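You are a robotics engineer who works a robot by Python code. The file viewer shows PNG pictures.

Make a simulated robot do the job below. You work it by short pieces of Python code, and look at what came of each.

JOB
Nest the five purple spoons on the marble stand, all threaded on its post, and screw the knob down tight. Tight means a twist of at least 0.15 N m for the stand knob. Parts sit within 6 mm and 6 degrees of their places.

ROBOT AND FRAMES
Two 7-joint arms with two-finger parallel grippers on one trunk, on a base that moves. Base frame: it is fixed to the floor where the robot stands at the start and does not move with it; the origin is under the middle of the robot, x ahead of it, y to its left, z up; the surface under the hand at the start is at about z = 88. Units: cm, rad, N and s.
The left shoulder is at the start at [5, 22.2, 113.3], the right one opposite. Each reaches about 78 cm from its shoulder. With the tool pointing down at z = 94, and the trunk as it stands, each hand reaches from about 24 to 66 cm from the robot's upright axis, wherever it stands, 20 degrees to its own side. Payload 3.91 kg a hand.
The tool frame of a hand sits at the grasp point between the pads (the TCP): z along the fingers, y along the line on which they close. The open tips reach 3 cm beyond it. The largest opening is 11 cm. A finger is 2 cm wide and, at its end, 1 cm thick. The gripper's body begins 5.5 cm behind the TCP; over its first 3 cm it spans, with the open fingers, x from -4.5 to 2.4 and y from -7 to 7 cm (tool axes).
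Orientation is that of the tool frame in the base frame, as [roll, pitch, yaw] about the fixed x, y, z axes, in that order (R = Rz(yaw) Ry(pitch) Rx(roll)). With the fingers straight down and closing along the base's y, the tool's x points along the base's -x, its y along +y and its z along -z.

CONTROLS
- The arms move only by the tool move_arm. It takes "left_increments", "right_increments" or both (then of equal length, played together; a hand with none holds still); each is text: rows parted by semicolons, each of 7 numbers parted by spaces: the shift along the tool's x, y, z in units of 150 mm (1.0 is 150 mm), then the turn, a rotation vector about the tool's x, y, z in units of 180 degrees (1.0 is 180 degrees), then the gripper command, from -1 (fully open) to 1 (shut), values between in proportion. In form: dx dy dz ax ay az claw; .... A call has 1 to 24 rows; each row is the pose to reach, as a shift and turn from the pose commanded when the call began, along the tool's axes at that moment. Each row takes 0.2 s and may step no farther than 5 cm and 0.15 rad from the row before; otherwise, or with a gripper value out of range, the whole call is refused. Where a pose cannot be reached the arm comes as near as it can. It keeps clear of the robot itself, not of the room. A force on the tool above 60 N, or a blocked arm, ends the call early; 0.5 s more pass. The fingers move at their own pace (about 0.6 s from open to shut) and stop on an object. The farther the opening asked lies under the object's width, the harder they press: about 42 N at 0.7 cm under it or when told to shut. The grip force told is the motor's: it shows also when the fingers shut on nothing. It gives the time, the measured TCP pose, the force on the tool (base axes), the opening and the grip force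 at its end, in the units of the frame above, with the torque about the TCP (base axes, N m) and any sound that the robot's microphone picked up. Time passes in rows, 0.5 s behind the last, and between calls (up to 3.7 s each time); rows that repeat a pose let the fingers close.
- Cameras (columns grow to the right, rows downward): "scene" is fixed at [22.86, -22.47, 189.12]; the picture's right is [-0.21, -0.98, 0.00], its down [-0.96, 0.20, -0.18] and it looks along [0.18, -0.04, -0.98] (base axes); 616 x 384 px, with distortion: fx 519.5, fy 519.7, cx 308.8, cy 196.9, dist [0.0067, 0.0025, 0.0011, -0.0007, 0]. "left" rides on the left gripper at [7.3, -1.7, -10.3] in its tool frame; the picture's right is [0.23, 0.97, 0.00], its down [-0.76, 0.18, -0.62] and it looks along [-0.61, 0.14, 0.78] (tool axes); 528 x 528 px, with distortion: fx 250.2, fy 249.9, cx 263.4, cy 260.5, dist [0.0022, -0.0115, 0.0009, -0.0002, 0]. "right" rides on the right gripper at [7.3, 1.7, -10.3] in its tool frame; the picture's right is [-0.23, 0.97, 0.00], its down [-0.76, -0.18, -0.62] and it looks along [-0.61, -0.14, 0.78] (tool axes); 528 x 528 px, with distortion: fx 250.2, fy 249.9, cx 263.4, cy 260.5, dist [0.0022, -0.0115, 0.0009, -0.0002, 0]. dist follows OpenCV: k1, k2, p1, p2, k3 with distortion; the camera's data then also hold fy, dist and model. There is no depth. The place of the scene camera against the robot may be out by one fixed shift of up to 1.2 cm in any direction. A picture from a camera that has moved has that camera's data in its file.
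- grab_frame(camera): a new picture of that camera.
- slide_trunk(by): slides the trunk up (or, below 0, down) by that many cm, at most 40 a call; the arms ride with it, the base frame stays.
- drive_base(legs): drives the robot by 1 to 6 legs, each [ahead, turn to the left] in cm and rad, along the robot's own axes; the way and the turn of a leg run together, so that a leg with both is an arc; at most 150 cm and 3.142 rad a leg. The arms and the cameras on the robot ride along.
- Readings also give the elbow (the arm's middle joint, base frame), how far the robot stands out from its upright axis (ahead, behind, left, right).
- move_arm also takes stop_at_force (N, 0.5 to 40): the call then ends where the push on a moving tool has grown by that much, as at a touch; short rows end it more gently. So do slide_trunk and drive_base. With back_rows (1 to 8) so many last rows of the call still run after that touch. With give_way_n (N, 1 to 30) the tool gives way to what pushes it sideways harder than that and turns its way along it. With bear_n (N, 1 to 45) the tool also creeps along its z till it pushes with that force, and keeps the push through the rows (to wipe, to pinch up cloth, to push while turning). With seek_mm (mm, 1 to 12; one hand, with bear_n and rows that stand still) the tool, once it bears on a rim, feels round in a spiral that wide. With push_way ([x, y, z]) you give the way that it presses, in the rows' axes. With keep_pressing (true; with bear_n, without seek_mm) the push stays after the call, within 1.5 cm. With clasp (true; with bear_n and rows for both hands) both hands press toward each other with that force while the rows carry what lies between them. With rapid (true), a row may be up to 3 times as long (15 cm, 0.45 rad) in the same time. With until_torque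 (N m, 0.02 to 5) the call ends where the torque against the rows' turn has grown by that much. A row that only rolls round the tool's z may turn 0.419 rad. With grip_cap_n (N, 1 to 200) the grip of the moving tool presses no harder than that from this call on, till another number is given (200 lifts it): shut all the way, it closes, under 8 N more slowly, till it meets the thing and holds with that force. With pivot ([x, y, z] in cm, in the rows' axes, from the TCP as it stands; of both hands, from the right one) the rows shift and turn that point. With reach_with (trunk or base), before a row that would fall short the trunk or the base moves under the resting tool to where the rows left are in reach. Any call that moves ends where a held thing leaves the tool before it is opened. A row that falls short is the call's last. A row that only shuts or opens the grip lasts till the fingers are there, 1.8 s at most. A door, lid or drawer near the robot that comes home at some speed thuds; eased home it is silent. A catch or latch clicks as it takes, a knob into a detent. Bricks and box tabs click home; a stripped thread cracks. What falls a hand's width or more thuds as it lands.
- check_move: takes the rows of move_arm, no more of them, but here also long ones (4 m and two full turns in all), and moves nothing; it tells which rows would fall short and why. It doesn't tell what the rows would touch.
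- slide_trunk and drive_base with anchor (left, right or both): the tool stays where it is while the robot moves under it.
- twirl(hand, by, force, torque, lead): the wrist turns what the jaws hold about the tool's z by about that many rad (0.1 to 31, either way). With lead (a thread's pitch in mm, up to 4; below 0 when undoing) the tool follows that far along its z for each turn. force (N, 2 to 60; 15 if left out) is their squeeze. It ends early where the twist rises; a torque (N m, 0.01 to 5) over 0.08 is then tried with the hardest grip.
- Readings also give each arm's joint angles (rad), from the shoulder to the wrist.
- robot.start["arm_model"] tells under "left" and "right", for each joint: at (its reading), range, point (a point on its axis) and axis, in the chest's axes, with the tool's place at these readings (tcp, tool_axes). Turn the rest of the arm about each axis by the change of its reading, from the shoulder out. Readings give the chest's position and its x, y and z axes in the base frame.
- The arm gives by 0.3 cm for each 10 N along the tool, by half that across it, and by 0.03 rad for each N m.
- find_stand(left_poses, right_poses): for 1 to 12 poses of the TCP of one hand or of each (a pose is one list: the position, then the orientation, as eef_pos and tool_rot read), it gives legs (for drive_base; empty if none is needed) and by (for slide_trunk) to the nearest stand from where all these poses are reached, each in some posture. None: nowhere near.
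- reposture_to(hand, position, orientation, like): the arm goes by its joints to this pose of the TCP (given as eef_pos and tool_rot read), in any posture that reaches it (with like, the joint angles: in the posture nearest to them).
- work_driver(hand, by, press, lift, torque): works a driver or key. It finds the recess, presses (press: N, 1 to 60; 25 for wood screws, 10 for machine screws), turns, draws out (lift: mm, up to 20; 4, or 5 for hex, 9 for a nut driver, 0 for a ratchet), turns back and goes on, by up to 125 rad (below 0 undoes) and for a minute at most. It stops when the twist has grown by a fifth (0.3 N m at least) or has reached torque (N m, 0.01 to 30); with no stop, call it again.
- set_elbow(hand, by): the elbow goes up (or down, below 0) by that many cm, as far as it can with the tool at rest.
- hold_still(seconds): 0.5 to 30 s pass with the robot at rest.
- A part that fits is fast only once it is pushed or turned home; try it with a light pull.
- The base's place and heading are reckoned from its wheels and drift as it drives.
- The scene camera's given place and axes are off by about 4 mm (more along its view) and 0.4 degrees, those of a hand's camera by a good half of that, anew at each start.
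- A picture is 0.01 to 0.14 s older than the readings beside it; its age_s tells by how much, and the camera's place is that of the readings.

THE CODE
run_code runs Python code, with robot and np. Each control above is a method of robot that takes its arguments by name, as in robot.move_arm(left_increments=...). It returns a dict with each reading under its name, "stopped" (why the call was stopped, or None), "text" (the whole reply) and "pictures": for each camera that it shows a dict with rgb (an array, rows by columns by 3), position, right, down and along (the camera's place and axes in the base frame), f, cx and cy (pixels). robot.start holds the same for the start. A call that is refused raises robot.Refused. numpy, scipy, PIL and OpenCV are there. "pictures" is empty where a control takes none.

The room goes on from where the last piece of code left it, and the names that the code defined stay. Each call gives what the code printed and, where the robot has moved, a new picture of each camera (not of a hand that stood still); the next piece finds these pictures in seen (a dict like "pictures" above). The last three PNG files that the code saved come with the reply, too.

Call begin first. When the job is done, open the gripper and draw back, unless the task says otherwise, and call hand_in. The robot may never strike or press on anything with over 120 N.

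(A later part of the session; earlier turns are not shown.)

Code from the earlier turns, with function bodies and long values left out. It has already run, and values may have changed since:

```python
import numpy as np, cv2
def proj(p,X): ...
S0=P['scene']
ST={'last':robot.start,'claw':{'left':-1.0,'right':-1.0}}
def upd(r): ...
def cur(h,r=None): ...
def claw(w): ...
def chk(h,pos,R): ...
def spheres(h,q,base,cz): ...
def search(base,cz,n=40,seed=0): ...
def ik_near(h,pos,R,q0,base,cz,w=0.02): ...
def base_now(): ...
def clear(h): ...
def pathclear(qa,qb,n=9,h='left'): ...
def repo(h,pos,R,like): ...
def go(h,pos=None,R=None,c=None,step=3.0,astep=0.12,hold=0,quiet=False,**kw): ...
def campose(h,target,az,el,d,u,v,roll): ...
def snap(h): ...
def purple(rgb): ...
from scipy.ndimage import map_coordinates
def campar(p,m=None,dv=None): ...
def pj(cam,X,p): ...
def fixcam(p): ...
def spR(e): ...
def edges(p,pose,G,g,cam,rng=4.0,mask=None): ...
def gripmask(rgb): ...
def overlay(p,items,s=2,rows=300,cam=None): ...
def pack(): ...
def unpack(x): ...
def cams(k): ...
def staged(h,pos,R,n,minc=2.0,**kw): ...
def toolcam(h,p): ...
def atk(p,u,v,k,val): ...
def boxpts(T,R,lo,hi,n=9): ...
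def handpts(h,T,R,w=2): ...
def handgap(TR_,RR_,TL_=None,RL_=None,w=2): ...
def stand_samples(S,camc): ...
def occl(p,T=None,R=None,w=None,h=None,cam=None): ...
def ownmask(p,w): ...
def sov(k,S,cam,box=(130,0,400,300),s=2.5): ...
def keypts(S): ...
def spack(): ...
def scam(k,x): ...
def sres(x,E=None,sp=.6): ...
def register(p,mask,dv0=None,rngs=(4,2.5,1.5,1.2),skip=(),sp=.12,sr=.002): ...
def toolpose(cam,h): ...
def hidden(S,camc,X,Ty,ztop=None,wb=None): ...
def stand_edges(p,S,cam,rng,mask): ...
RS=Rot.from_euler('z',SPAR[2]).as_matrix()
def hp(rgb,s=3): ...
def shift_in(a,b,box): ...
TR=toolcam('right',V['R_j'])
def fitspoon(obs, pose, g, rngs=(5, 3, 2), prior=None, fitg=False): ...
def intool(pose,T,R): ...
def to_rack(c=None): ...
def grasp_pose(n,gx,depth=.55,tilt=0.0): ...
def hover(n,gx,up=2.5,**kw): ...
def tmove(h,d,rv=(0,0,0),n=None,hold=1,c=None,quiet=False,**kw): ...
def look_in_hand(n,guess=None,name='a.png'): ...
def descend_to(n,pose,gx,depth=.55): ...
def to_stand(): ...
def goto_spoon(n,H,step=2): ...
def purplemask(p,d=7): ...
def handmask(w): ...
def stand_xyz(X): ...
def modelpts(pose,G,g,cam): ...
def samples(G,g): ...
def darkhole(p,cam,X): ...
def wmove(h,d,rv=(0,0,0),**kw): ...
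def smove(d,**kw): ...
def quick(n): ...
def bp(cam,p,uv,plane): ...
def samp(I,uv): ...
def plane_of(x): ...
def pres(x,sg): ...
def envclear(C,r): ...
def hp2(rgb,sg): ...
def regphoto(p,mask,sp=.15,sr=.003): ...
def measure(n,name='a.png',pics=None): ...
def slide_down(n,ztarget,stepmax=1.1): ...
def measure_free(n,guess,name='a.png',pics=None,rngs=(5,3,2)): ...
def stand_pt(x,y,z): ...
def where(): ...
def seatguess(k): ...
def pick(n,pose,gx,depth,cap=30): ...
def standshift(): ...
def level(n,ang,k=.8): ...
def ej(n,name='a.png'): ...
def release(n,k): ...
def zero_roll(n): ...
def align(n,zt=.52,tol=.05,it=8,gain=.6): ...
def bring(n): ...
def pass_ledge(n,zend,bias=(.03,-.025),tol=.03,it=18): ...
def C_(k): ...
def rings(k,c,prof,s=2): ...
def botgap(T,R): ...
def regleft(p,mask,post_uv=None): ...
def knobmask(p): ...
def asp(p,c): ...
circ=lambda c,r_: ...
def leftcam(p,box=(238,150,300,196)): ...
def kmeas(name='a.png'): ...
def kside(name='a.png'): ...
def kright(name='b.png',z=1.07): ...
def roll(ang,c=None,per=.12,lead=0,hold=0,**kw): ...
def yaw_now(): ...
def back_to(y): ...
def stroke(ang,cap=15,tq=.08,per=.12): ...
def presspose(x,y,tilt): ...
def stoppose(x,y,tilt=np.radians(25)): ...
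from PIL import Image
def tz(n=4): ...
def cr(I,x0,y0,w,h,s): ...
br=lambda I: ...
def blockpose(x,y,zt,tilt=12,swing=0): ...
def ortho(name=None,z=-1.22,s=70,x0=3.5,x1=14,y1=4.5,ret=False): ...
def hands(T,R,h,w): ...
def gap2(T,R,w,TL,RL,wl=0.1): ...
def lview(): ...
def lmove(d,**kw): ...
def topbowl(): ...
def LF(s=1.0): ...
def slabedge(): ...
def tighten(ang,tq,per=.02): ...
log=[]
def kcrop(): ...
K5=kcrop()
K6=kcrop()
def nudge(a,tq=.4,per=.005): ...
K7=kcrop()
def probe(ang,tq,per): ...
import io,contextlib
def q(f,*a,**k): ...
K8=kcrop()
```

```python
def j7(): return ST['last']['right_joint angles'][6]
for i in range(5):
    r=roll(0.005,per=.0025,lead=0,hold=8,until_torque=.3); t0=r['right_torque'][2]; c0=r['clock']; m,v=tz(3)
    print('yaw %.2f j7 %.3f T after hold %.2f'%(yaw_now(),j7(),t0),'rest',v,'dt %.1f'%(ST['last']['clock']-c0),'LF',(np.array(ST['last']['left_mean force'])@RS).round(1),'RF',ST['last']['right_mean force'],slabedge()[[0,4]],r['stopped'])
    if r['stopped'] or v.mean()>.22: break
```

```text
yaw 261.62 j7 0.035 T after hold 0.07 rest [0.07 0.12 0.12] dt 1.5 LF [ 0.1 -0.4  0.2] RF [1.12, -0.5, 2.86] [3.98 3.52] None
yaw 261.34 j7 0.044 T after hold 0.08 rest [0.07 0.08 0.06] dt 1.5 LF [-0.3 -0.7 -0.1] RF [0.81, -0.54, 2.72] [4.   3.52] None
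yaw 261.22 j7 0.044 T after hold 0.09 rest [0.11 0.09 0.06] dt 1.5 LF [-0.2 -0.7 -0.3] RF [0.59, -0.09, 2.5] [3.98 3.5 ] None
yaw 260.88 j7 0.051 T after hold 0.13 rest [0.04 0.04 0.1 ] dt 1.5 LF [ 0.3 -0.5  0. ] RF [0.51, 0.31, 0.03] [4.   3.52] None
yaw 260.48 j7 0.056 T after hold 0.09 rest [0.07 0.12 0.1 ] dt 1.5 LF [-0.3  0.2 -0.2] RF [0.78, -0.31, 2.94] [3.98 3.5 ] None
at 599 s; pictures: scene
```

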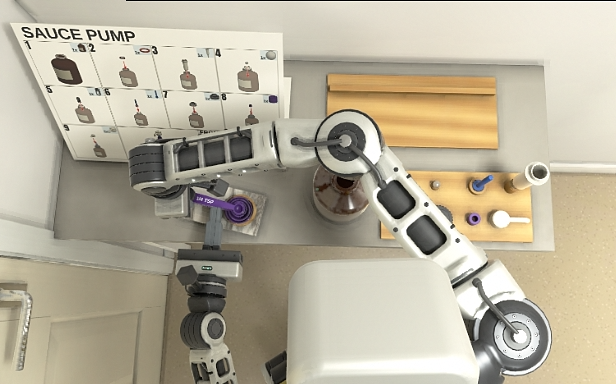

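```python
K9=kcrop()
def outline(Kimg,z=1.4):
    g=cv2.GaussianBlur(Kimg.astype(np.float32).mean(2),(0,0),2); A=np.radians(np.arange(118,236,1.)); rs=np.arange(1.1,1.65,.005); out=[]
    for a in A:
        uv=proj(TR,np.c_[rs*np.cos(a),.05+rs*np.sin(a),rs*0+z]); pr=map_coordinates(g,[(uv[:,1]-195+.5)*9-.5,(uv[:,0]-230+.5)*9-.5],order=1)
        lo,hi=pr[:12].mean(),pr[-12:].mean(); out.append(rs[0]+.005*np.clip((hi-pr)/(hi-lo),-.1,1.1).sum())
    out=np.array(out); M=np.c_[np.ones_like(A),np.cos(A),np.sin(A),np.cos(2*A),np.sin(2*A)]; return A,out-M@np.linalg.lstsq(M,out,rcond=None)[0]
import matplotlib; matplotlib.use('Agg'); import matplotlib.pyplot as plt
plt.figure(figsize=(11,7))
for i,(n_,Kk) in enumerate([('K5',K5),('K6',K6),('K7',K7),('K8',K8),('K9',K9)]):
    A,o=outline(Kk); plt.plot(np.degrees(A),o+i*.03,label=n_)
    print(n_,[(N,round(float(abs((o*np.exp(-1j*N*A)).mean()))*1000,1),round(float(np.degrees(-np.angle((o*np.exp(-1j*N*(A-np.pi))).mean())/N)),2)) for N in (14,16,18)])
plt.legend(); plt.grid(); plt.savefig('a.png'); Image.fromarray(np.hstack([K8,K9])).save('b.png')
```

```text
Traceback (most recent call last):
  File "code139", line 9, in <module>
    import matplotlib; matplotlib.use('Agg'); import matplotlib.pyplot as plt
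    ^^^^^^^^^^^^^^^^^
ModuleNotFoundError: No module named 'matplotlib'
at 599 s; pictures: none, as the robot has not moved
```

```python
def flutes(Ks,name='a.png'):
    I=np.full((140*len(Ks)+40,1220,3),255,np.uint8)
    for d in range(0,120,10): cv2.line(I,(20+d*10,0),(20+d*10,I.shape[0]),(210,210,210),1)
    for i,(n_,Kk) in enumerate(Ks):
        A,o=outline(Kk); cv2.polylines(I,[np.c_[20+np.arange(len(A))*10,90+140*i-o*3000].astype(np.int32)],False,(0,0,200),2); cv2.putText(I,n_,(2,40+140*i),0,.6,(200,0,0),2)
        print(n_,[(N,round(float(abs((o*np.exp(-1j*N*A)).mean()))*1000,1),round(float(np.degrees(-np.angle((o*np.exp(-1j*N*(A-np.pi))).mean())/N)),2)) for N in (14,16,18)])
    Image.fromarray(I).save(name)
flutes([('K5',K5),('K6',K6),('K7',K7),('K8',K8),('K9',K9)])
Image.fromarray(np.hstack([K8,K9])).save('b.png')
```

```text
K5 [(14, 1.9, -0.12), (16, 6.2, -3.2), (18, 3.3, -6.09)]
K6 [(14, 1.9, 0.76), (16, 5.4, -3.31), (18, 2.5, -6.74)]
K7 [(14, 2.9, 3.28), (16, 5.9, -3.48), (18, 3.1, -5.48)]
K8 [(14, 3.5, 2.94), (16, 6.1, -2.86), (18, 2.8, -4.93)]
K9 [(14, 3.7, 4.93), (16, 4.0, -2.81), (18, 2.6, -6.37)]
at 599 s; pictures: a.png, b.png
```

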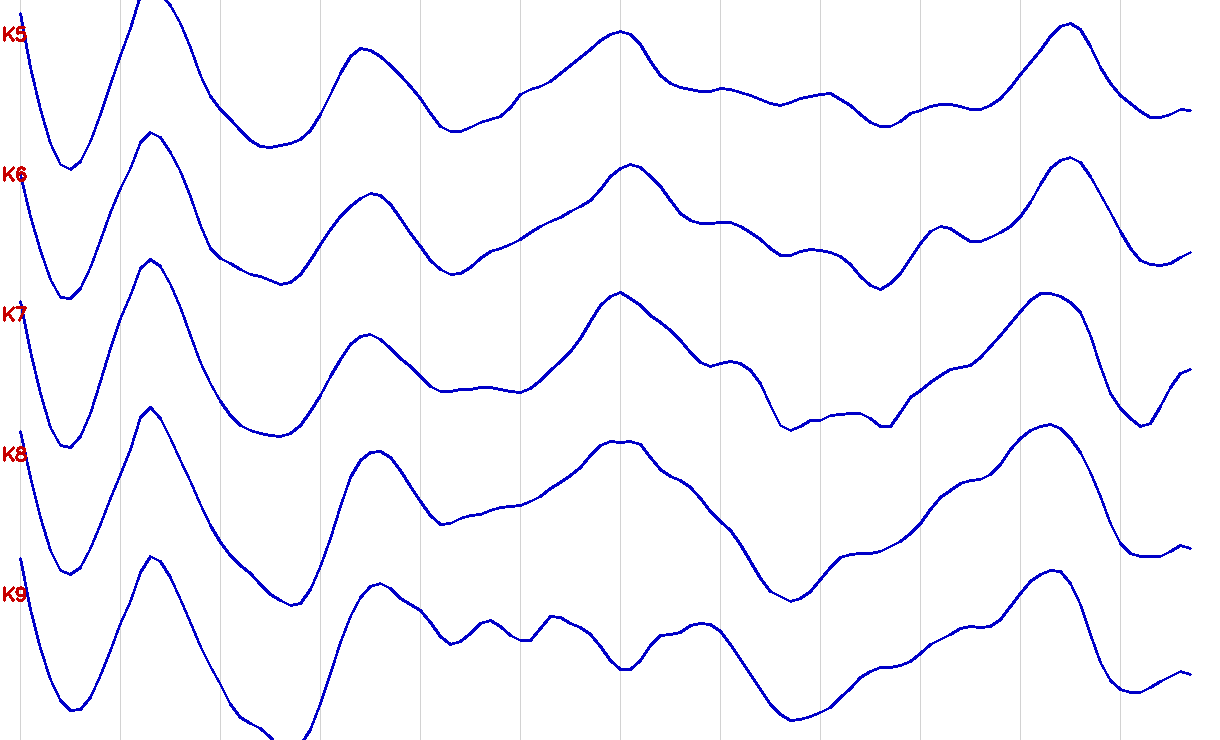

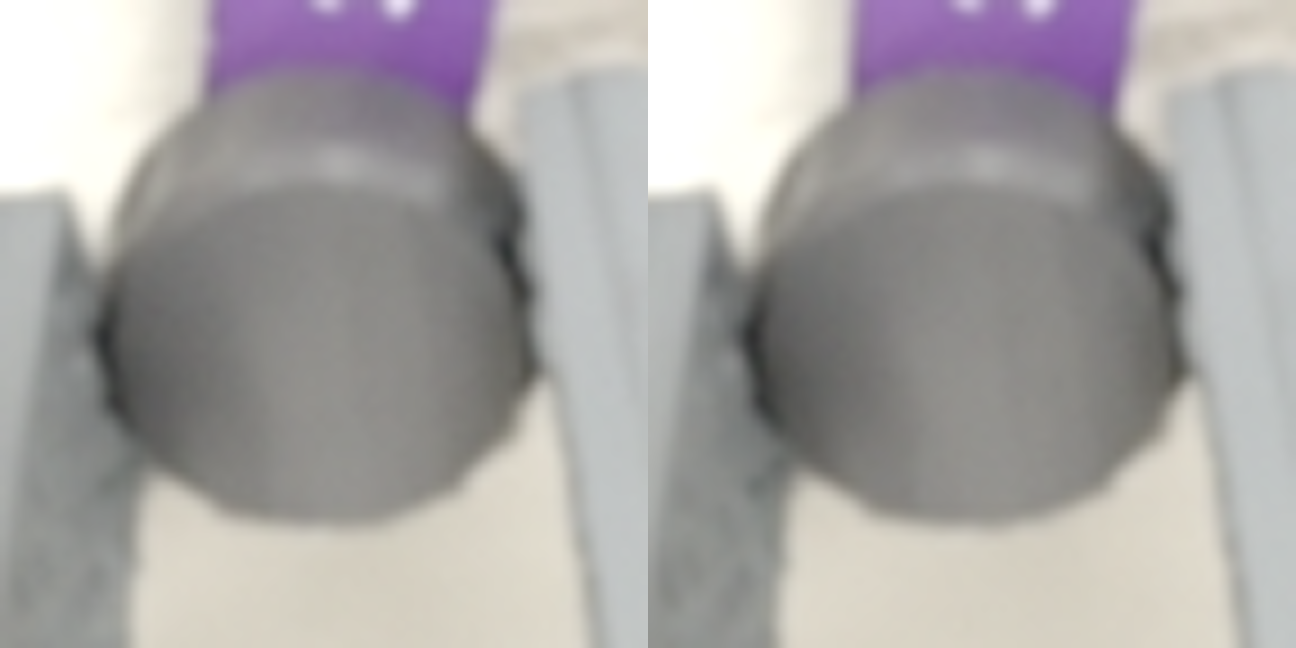

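```python
print(tz())
r=q(probe,0.2,0.22,0.02); print(tz(),'yaw %.1f'%yaw_now(),slabedge())
r=q(probe,0.2,0.32,0.02); print(tz(),'yaw %.1f'%yaw_now(),slabedge(),LF(.5))
K10=kcrop(); flutes([('K9',K9),('K10',K10)],'c.png'); ortho('b.png')
```

```text
(array([-0.01 ,  0.018,  0.07 ]), array([0.08, 0.05, 0.07, 0.08]))
tq 0.22 per 0.020 turned 0.6 of 11.5 | stopped in row 3 ( | T [0.0, -0.02, -0.2] F [-0.5, 0.7, -0.6] LF [-0.1 -0.8  0.9] LT [0.01, 0.0, -0.02]
(array([ 0.008,  0.002, -0.058]), array([-0.1 , -0.06, -0.03, -0.04])) yaw 260.1 [4.02 3.88 3.76 3.64 3.54]
tq 0.32 per 0.020 turned 0.9 of 11.5 | stopped in row 3 ( | T [0.07, -0.01, -0.04] F [0.2, 0.0, -0.4] LF [ 1.3  0.8 -0.3] LT [0.03, -0.02, 0.02]
(array([-0.01 ,  0.012,  0.   ]), array([-0.04,  0.  ,  0.02,  0.02])) yaw 259.4 [4.   3.86 3.74 3.64 3.52] (array([ 0.07,  0.21, -0.52]), array([0.07, 0.22, 0.18]))
K9 [(14, 3.7, 4.93), (16, 4.0, -2.81), (18, 2.6, -6.37)]
K10 [(14, 2.9, 5.35), (16, 3.8, -3.12), (18, 2.4, -6.33)]
at 609 s; pictures: scene, c.png, b.png
```

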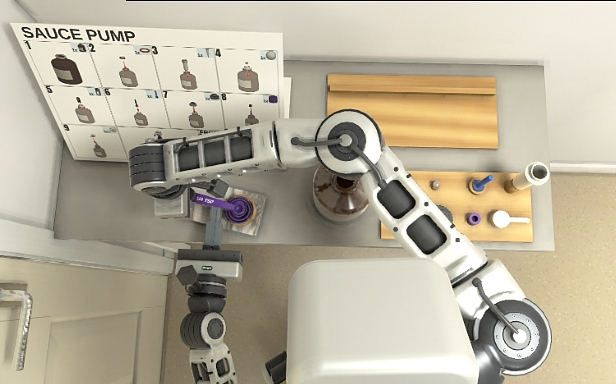

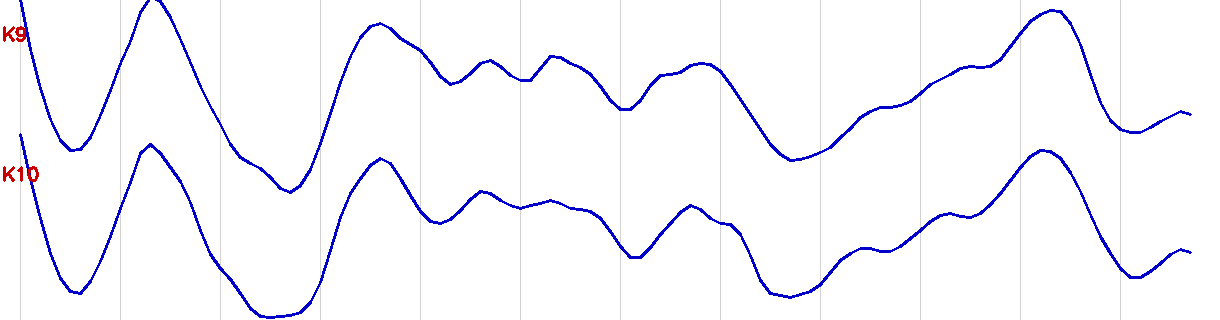

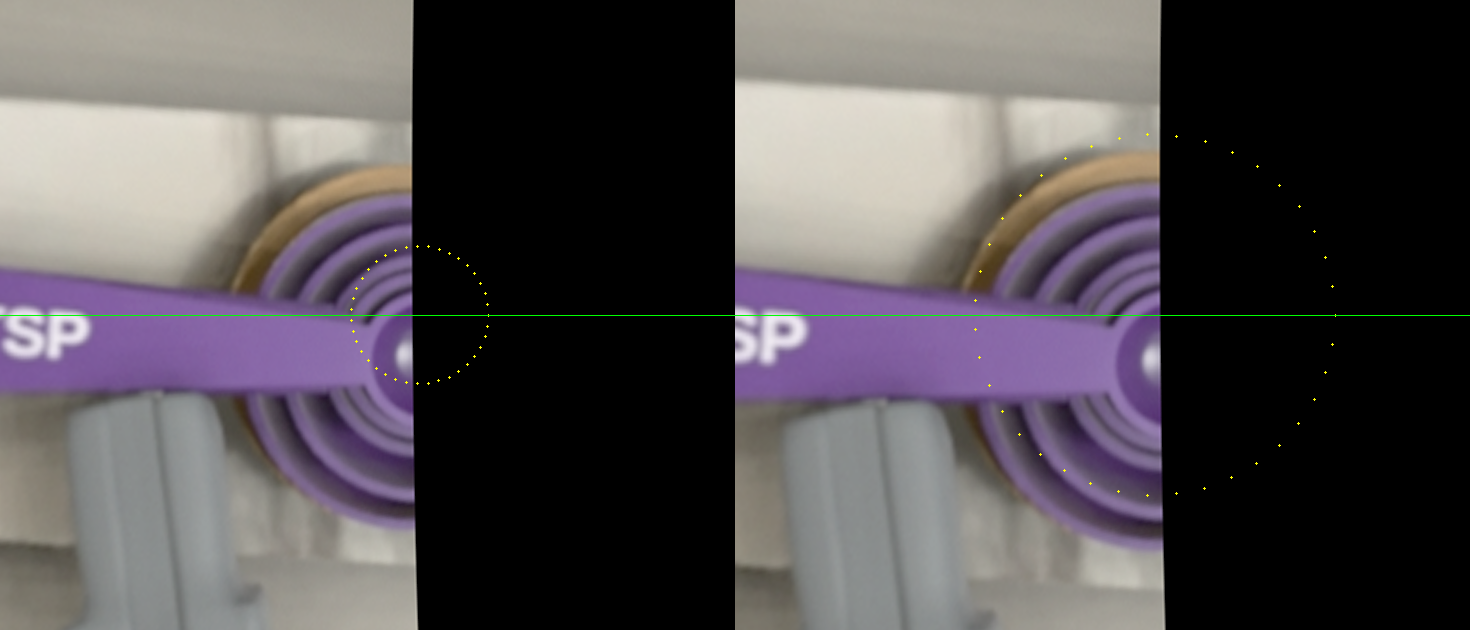

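```python
r=q(probe,0.2,0.38,0.011); print([l for l in r['text'].split('\n') if 'sound' in l.lower() or 'heard' in l.lower()]); print(tz(),'yaw %.1f'%yaw_now(),slabedge(),LF(.5))
K11=kcrop(); flutes([('K10',K10),('K11',K11)],'c.png'); ortho('b.png')
```

```text
tq 0.38 per 0.011 turned 10.9 of 11.5 | None | T [0.01, -0.01, 0.33] F [3.5, 0.6, 0.7] LF [ 0.9 -0.5 -0.2] LT [0.02, 0.03, -0.05]
[]
(array([-0.005,  0.002,  0.125]), array([0.17, 0.12, 0.11, 0.1 ])) yaw 247.9 [3.98 3.84 3.7  3.54 3.42] (array([-0.11, -1.82, -0.56]), array([-0.77,  2.65,  0.69]))
K10 [(14, 2.9, 5.35), (16, 3.8, -3.12), (18, 2.4, -6.33)]
K11 [(14, 2.3, -5.32), (16, 5.3, -4.34), (18, 1.2, -7.47)]
at 617 s; pictures: scene, right, c.png, b.png
```

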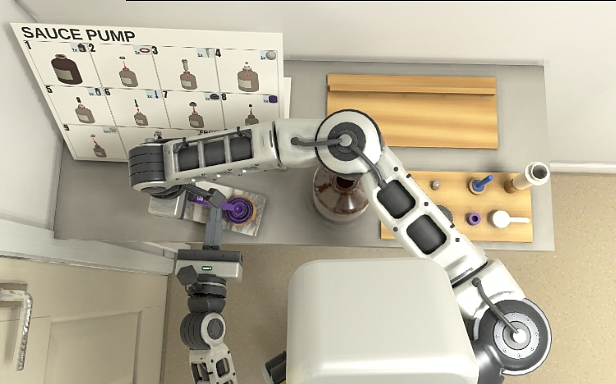

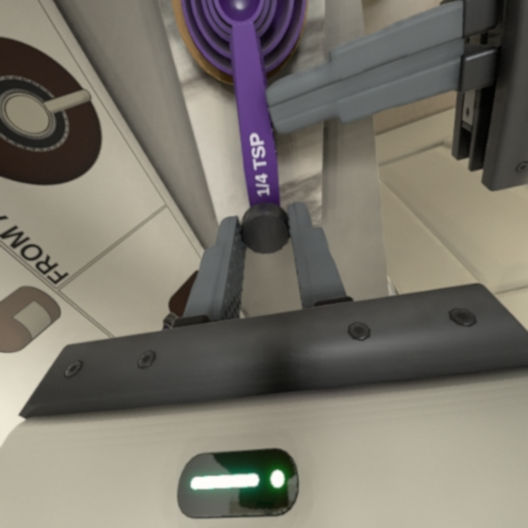

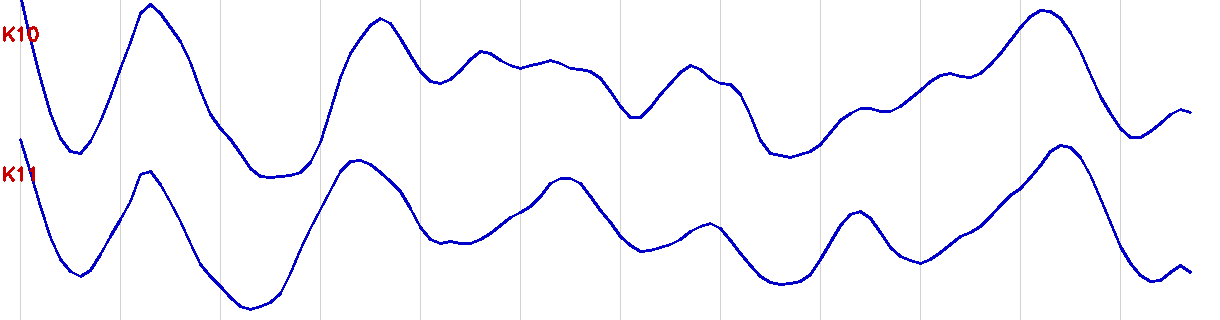

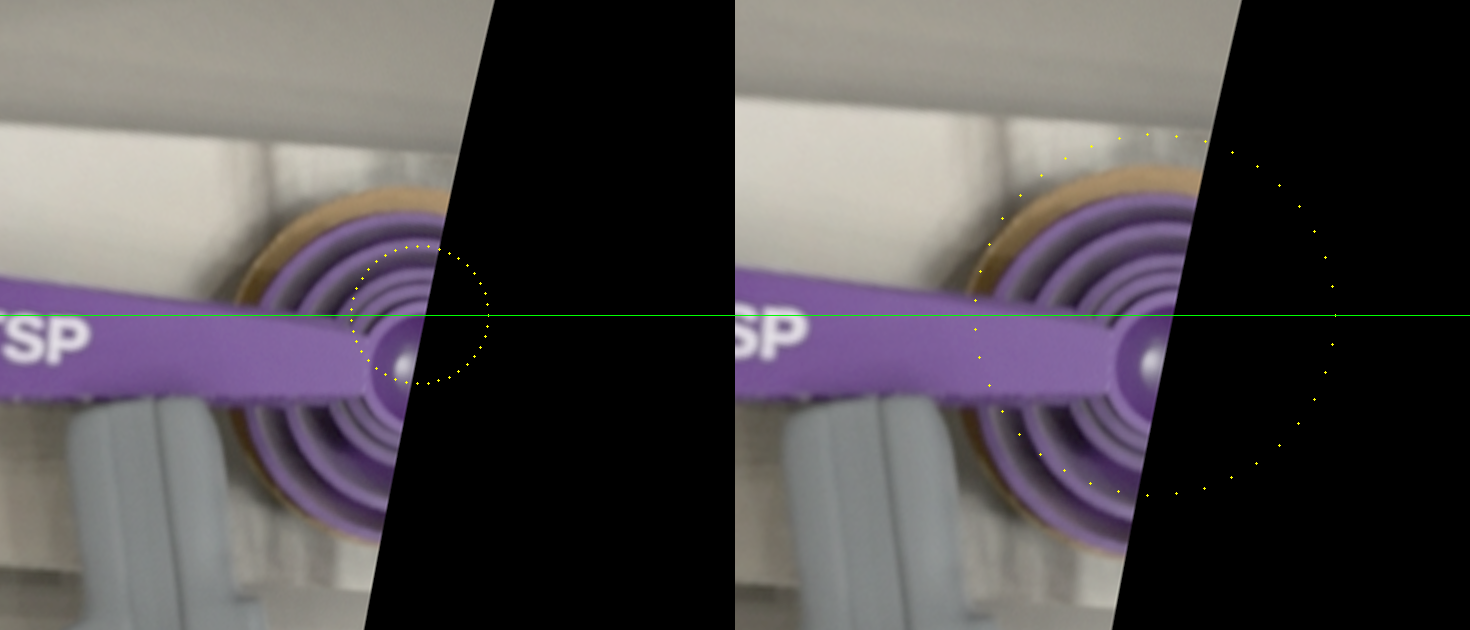

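```python
r=lmove([0,-0.5,0],n=4,hold=1); r=lmove([0,-3.0,0.5],n=4,hold=1); print(r['left_eef_pos'],r['left_wrist_force'])
r=tmove('right',[0,0,0],c=claw(4.0),hold=3,quiet=True); print(r['right_grip_width'],r['right_torque'],r['right_wrist_force'])
r=tmove('right',[0,0,-4.0],n=6,hold=1,quiet=True); print(r['right_eef_pos'],r['right_elbow'],clear('right'))
pL=snap('left'); Image.fromarray(br(cr(pL['rgb'],150,100,230,180,5))).save('b.png')
pR=snap('right'); Image.fromarray(br(cr(pR['rgb'],150,0,220,260,4))).save('a.png')
```

```text
[36.04, -6.11, 93.43] [-0.2, 0.0, -0.1]
3.98 [0.0, -0.03, 0.0] [0.3, 0.0, -0.6]
[45.39, -3.74, 100.5] [40.34, -31.88, 124.13] {'wall': 19.7, 'back': 21.8, 'sheet': 8.8, 'tab': 7.5, 'bot': 13.7, 'hd': 20.4}
at 622 s; pictures: scene, right, left, b.png, a.png
```

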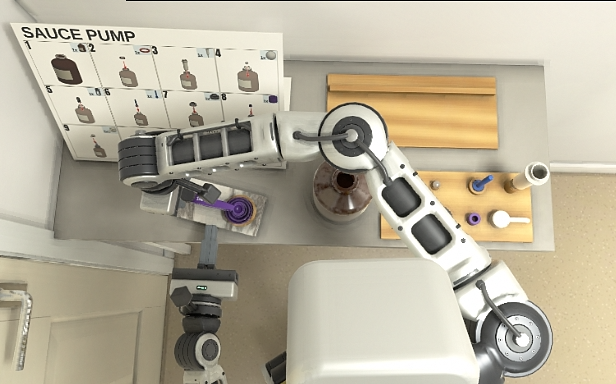

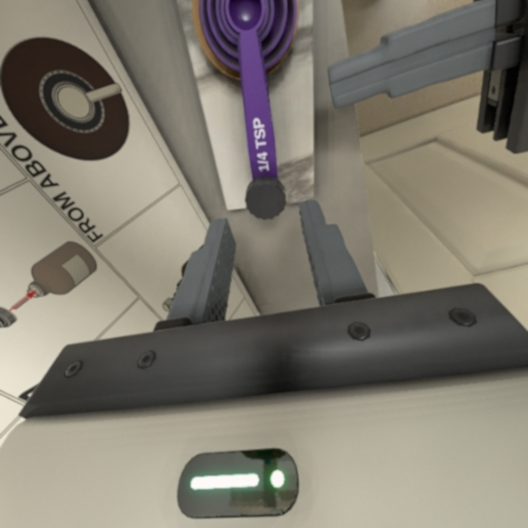

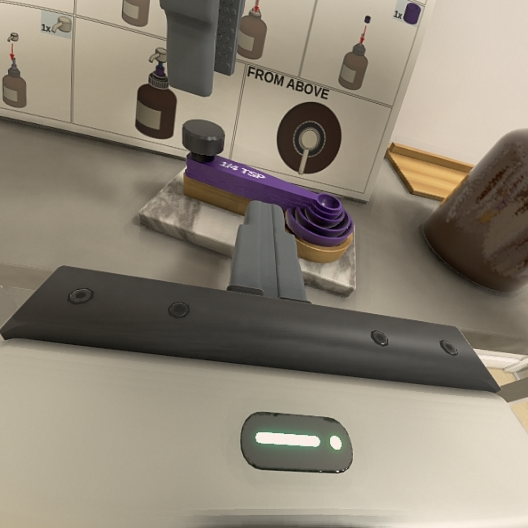

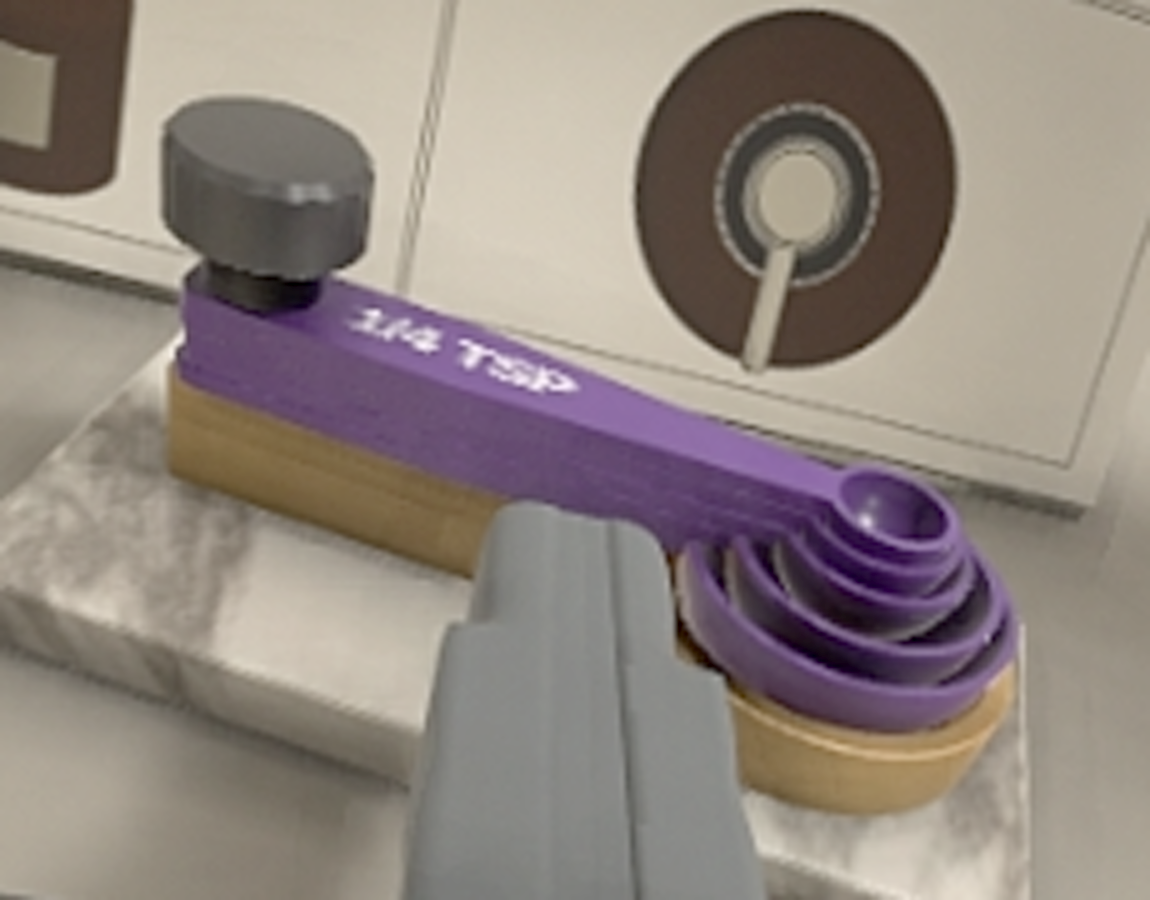

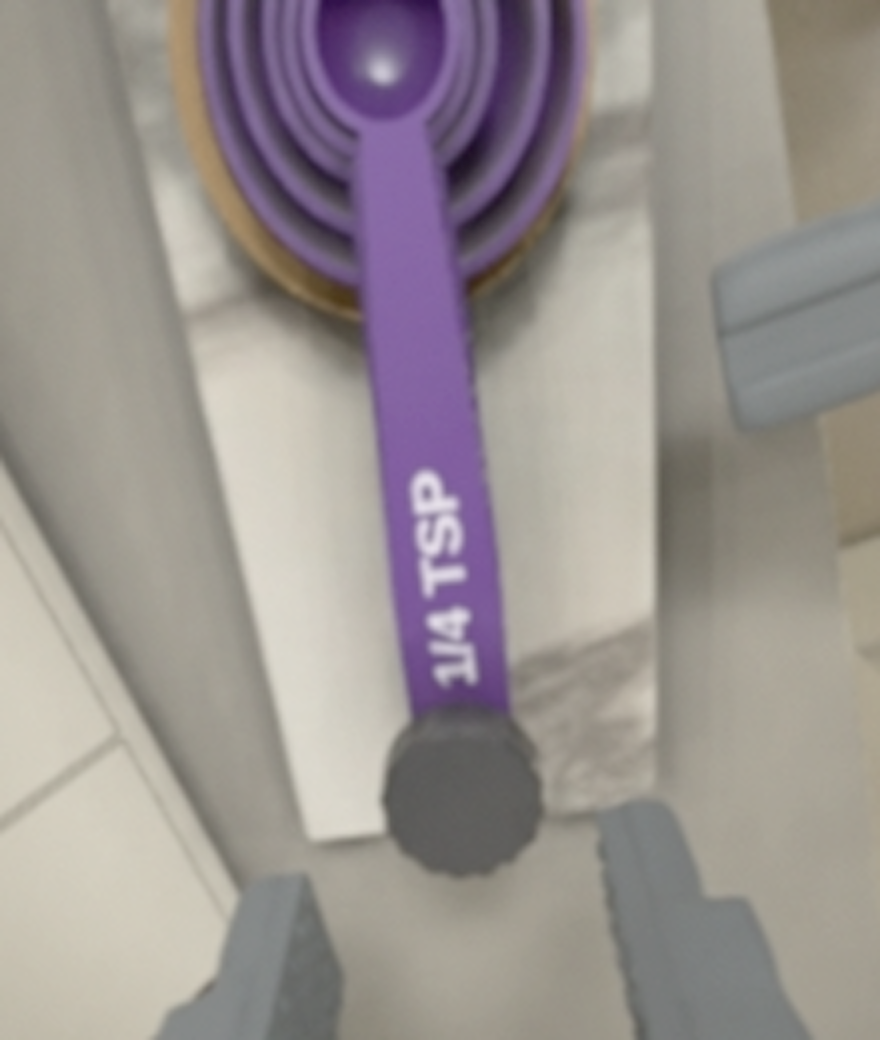

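```python
T,R=cur('right'); P=T+RS@np.array([3.5,0,3.5]); chk('right',P,R)
ok=staged('right',P,R,2,minc=3,c=claw(6))
pR=snap('right'); Image.fromarray(br(cr(pR['rgb'],160,20,190,270,5))).save('a.png')
pS=robot.grab_frame(camera='scene')['pictures']['scene']
```

```text
every row is in reach
1 [44.77, -5.49, 102.41] elb [40.98, -33.77, 125.43] q [ 1.69  0.05 -1.77  1.27  1.73 -1.42  0.33] tab 9.2 cz 122.2
2 [43.94, -6.85, 103.9] elb [41.36, -35.69, 126.5] q [ 1.72  0.11 -1.76  1.37  1.74 -1.44  0.38] tab 10.7 cz 122.2
at 623 s; pictures: scene, right, a.png
```

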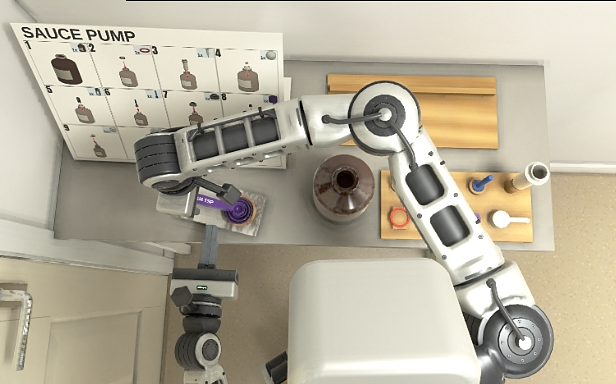

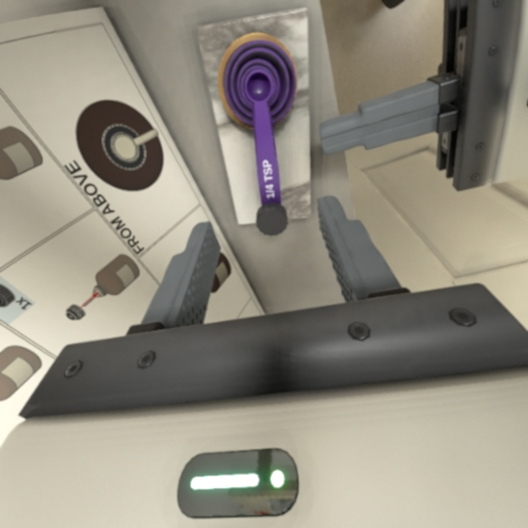

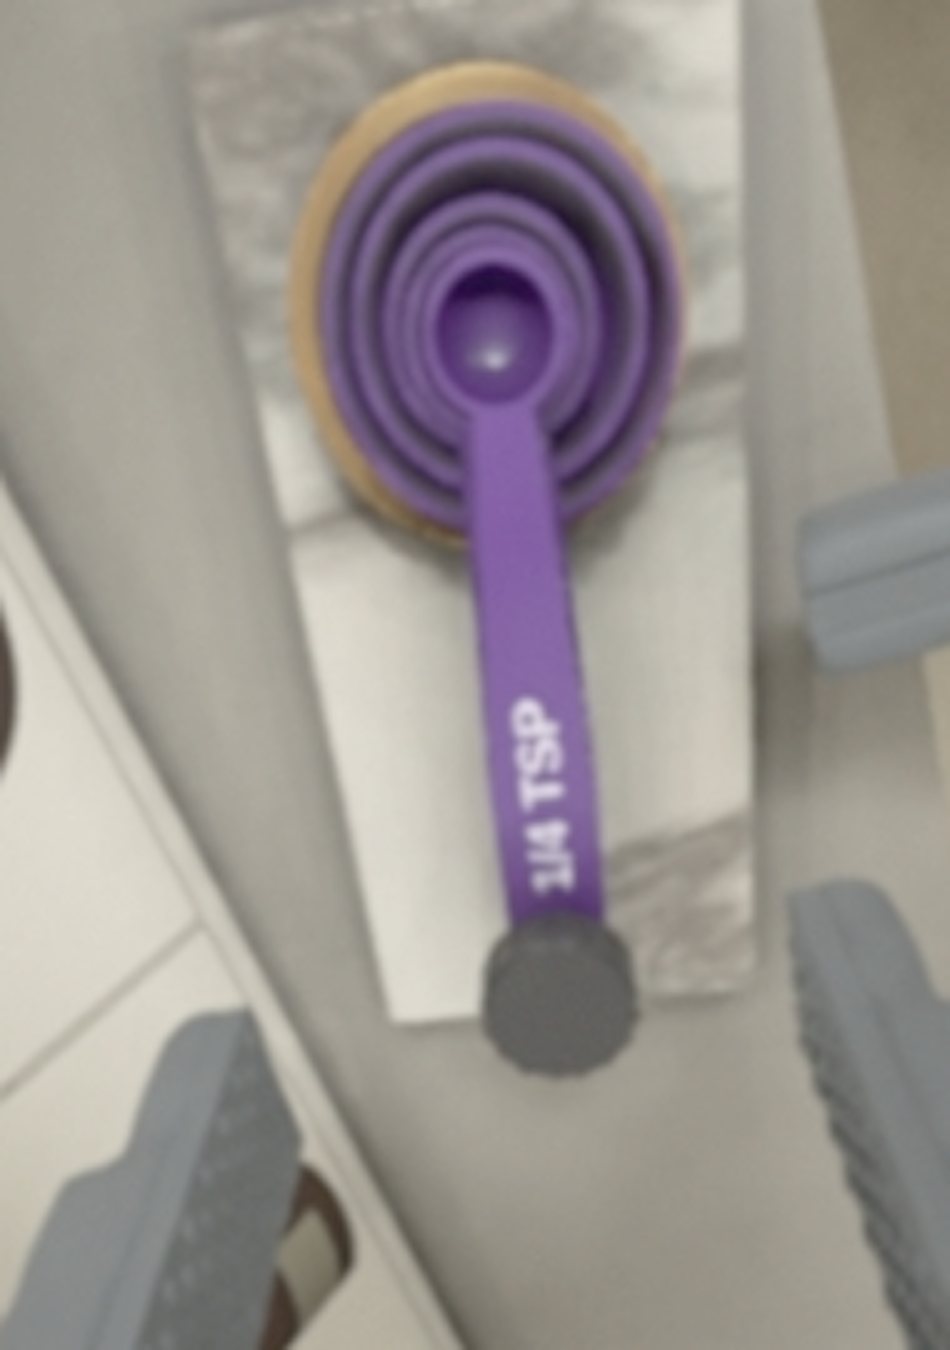

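```python
T,R=cur('right'); PR=T+np.array([-3.,-7.,9.]); chk('right',PR,R)
TL,RL=cur('left'); b,cz=base_now()
for d in ([-3,-3,5],[0,-4,6],[-2,-2,7]):
    PL=TL+RS@np.array(d,float); chk('left',PL,RL); qq=ik_near('left',PL,RL,np.array(ST['last']['left_joint angles']),b,cz); qq=qq[0] if isinstance(qq,tuple) else qq
    C,rr=spheres('left',qq,b,cz); print(d,PL.round(1),np.round(qq,2),{k:round(float(v),1) for k,v in envclear(C[2:],rr[2:]).items()},gap2(PR,R,11,PL,RL,11)[0])
qq=ik_near('right',PR,R,np.array(ST['last']['right_joint angles']),b,cz); qq=qq[0] if isinstance(qq,tuple) else qq
C,rr=spheres('right',qq,b,cz); print(PR.round(1),np.round(qq,2),{k:round(float(v),1) for k,v in envclear(C[2:],rr[2:]).items()})
```

```text
every row is in reach
every row is in reach
[-3, -3, 5] [34.5 -2.2 98.4] [-0.38  0.2  -0.16  2.31  0.73 -0.6   2.57] {'wall': 18.3, 'back': 37.0, 'sheet': 16.9, 'tab': 7.1, 'bot': 22.6, 'hd': 11.6} 11.1
every row is in reach
[0, -4, 6] [32.4 -4.5 99.4] [-0.47  0.14 -0.19  2.4   0.65 -0.62  2.56] {'wall': 21.0, 'back': 38.6, 'sheet': 18.6, 'tab': 99.0, 'bot': 20.7, 'hd': 14.1} 10.4
every row is in reach
[-2, -2, 7] [ 35.   -3.5 100.4] [-0.35  0.11 -0.18  2.36  0.64 -0.7   2.61] {'wall': 19.4, 'back': 36.2, 'sheet': 17.1, 'tab': 9.1, 'bot': 21.2, 'hd': 13.0} 8.9
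[ 40.9 -13.8 112.9] [ 1.9   0.34 -1.65  1.69  1.88 -1.57  0.47] {'wall': 30.5, 'back': 18.4, 'sheet': 16.3, 'tab': 19.9, 'bot': 13.3, 'hd': 32.9}
at 623 s; pictures: scene
```

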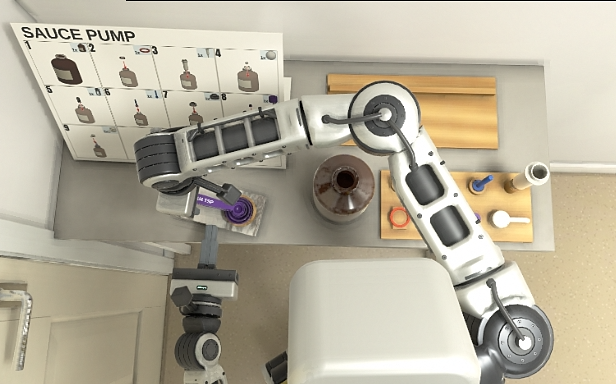

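```python
ok=staged('right',PR,R,3,minc=4,c=-1.0)
PL=TL+RS@np.array([-2.,-5.,6.]); chk('left',PL,RL)
if ok: ok=staged('left',PL,RL,3,minc=2,stop_at_force=8)
r=tmove('left',[0,0,0],c=-1.0,hold=3,quiet=True); print(r['left_grip_width'],r['right_grip_width'],r['left_wrist_force'],r['right_wrist_force'])
r=upd(robot.hold_still(seconds=3)); print(r['text'])
pS=robot.grab_frame(camera='scene')['pictures']['scene']
A0=S0['rgb'] if isinstance(S0,dict) else S0
Image.fromarray(np.vstack([cv2.resize(I[10:270],None,fx=2,fy=2,interpolation=cv2.INTER_CUBIC) for I in (A0,pS['rgb'])])).save('a.png')
pL=snap('left'); Image.fromarray(br(cr(pL['rgb'],140,150,260,200,4))).save('b.png')
```

```text
1 [42.99, -9.42, 106.84] elb [41.72, -38.36, 127.75] q [ 1.78  0.2  -1.72  1.5   1.77 -1.48  0.42] sheet 12.6 cz 122.2
2 [42.0, -11.58, 110.11] elb [41.37, -40.48, 130.13] q [ 1.85  0.27 -1.69  1.6   1.83 -1.52  0.45] bot 14.3 cz 122.13
3 [40.76, -13.83, 112.95] elb [41.31, -42.62, 131.44] q [ 1.9   0.34 -1.65  1.69  1.87 -1.57  0.48] bot 13.3 cz 122.13
every row is in reach
1 [34.74, -4.9, 95.37] elb [-11.56, -0.68, 94.56] q [-0.41  0.16 -0.24  2.22  0.71 -0.49  2.48] tab 3.9 cz 122.13
2 [33.59, -3.46, 97.62] elb [-12.66, -0.01, 94.88] q [-0.44  0.18 -0.18  2.31  0.73 -0.56  2.52] tab 6.1 cz 122.13
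3 [32.19, -2.28, 99.31] elb [-13.57, 0.92, 94.9] q [-0.46  0.22 -0.14  2.39  0.74 -0.59  2.58] hd 12.0 cz 122.08
11.0 10.96 [0.7, -0.2, 0.6] [0.0, -0.6, 0.4]
clock: 635.1
left_eef_pos: [32.19, -2.28, 99.31]
left_tool_rot: [3.114, -1.398, -0.242]
left_wrist_force: [0.1, 0.1, 0.5]
left_mean force: [0.04, -0.05, 0.01]
left_torque: [-0.01, 0.05, -0.01]
left_grip_width: 11.0
left_grasp_force: 0.1
left_joint angles: [-0.461, 0.225, -0.136, 2.393, 0.738, -0.592, 2.58]
left_elbow: [-13.57, 0.92, 94.9]
right_eef_pos: [40.79, -13.72, 112.89]
right_tool_rot: [-3.14, 0.001, -1.956]
right_wrist_force: [0.6, -0.1, -0.3]
right_mean force: [0.18, 0.15, 0.06]
right_torque: [-0.01, -0.02, -0.03]
right_grip_width: 10.96
right_grasp_force: 0.0
right_joint angles: [1.899, 0.339, -1.648, 1.684, 1.88, -1.569, 0.471]
right_elbow: [41.37, -42.66, 131.27]
trunk travel left (down, up): [-46.4, 1.8]
robot x, y, heading: [1.15, -24.51, 0.322]
stands out: [46.9, 29.3, 34.1, 35.8]
chest position: [1.27, -24.21, 122.08]
chest axes: [[0.9483, 0.3175, 0.0], [-0.3175, 0.9483, 0.0], [0.0, 0.0, 1.0]]
at 635 s; pictures: scene, right, left, a.png, b.png
```

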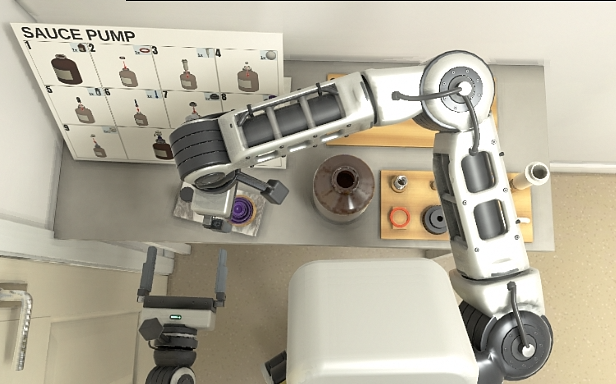

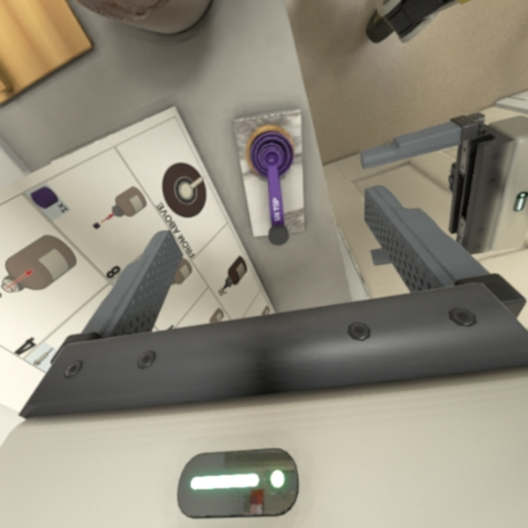

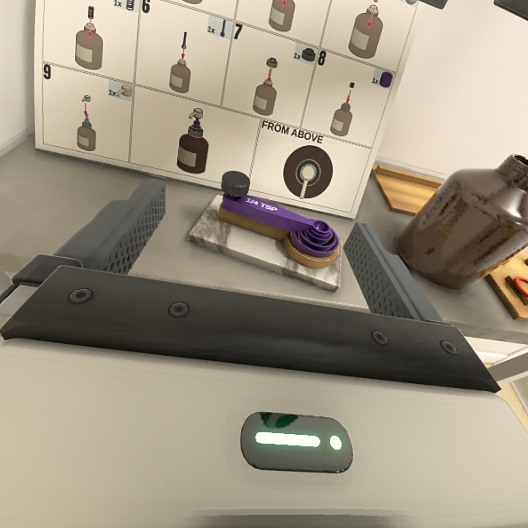

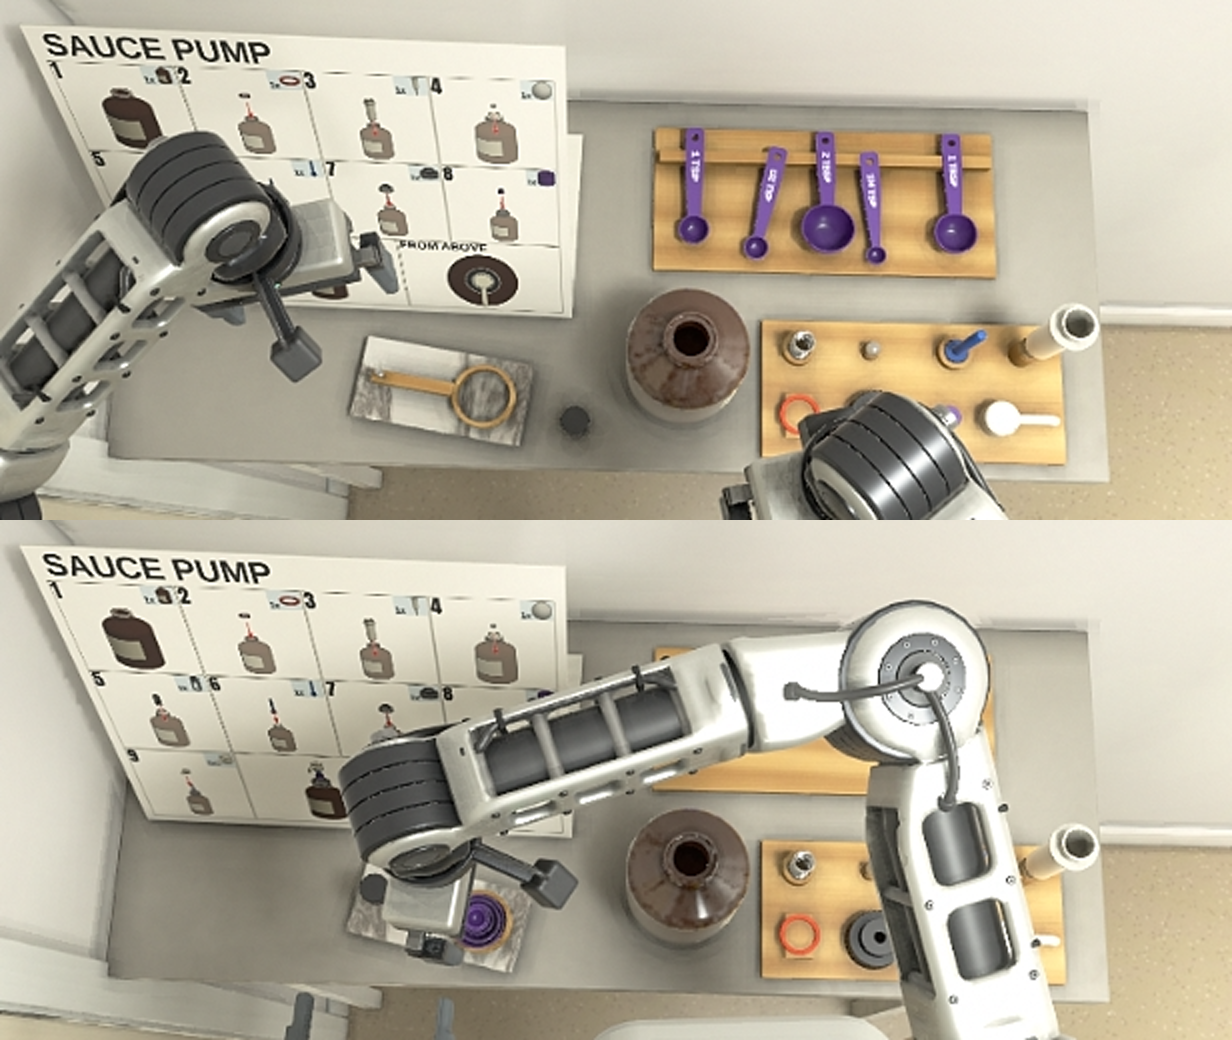

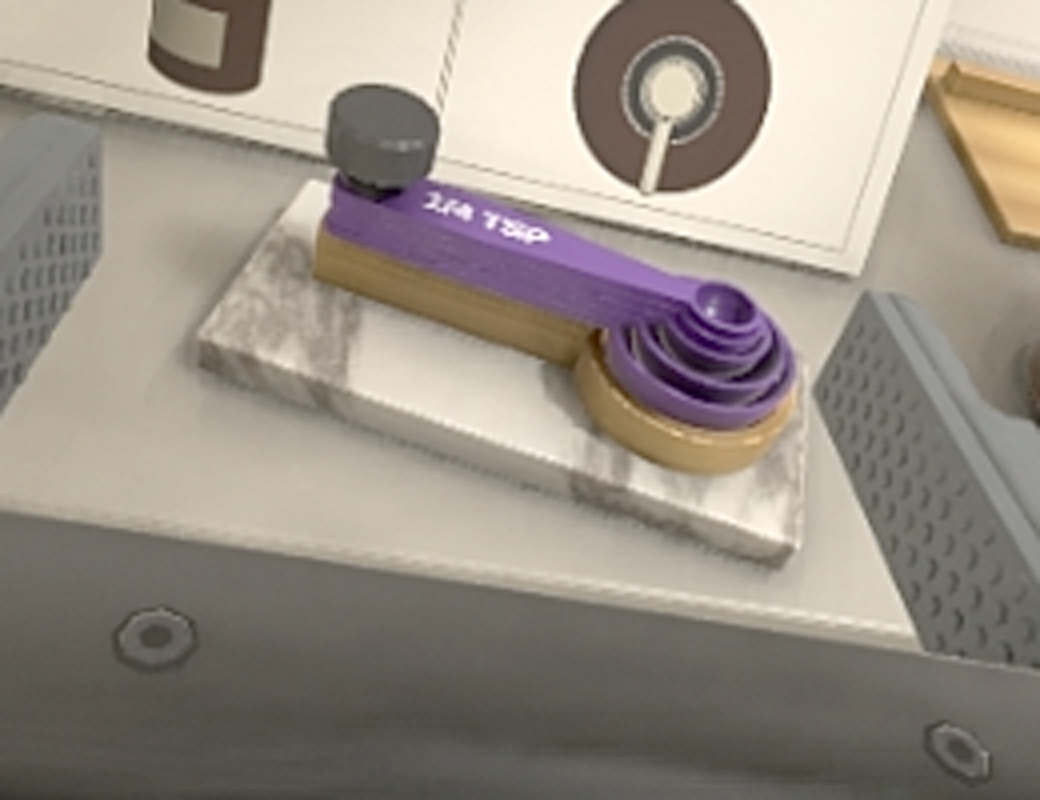

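Request:
hand_in()

```text
Handed in.
```

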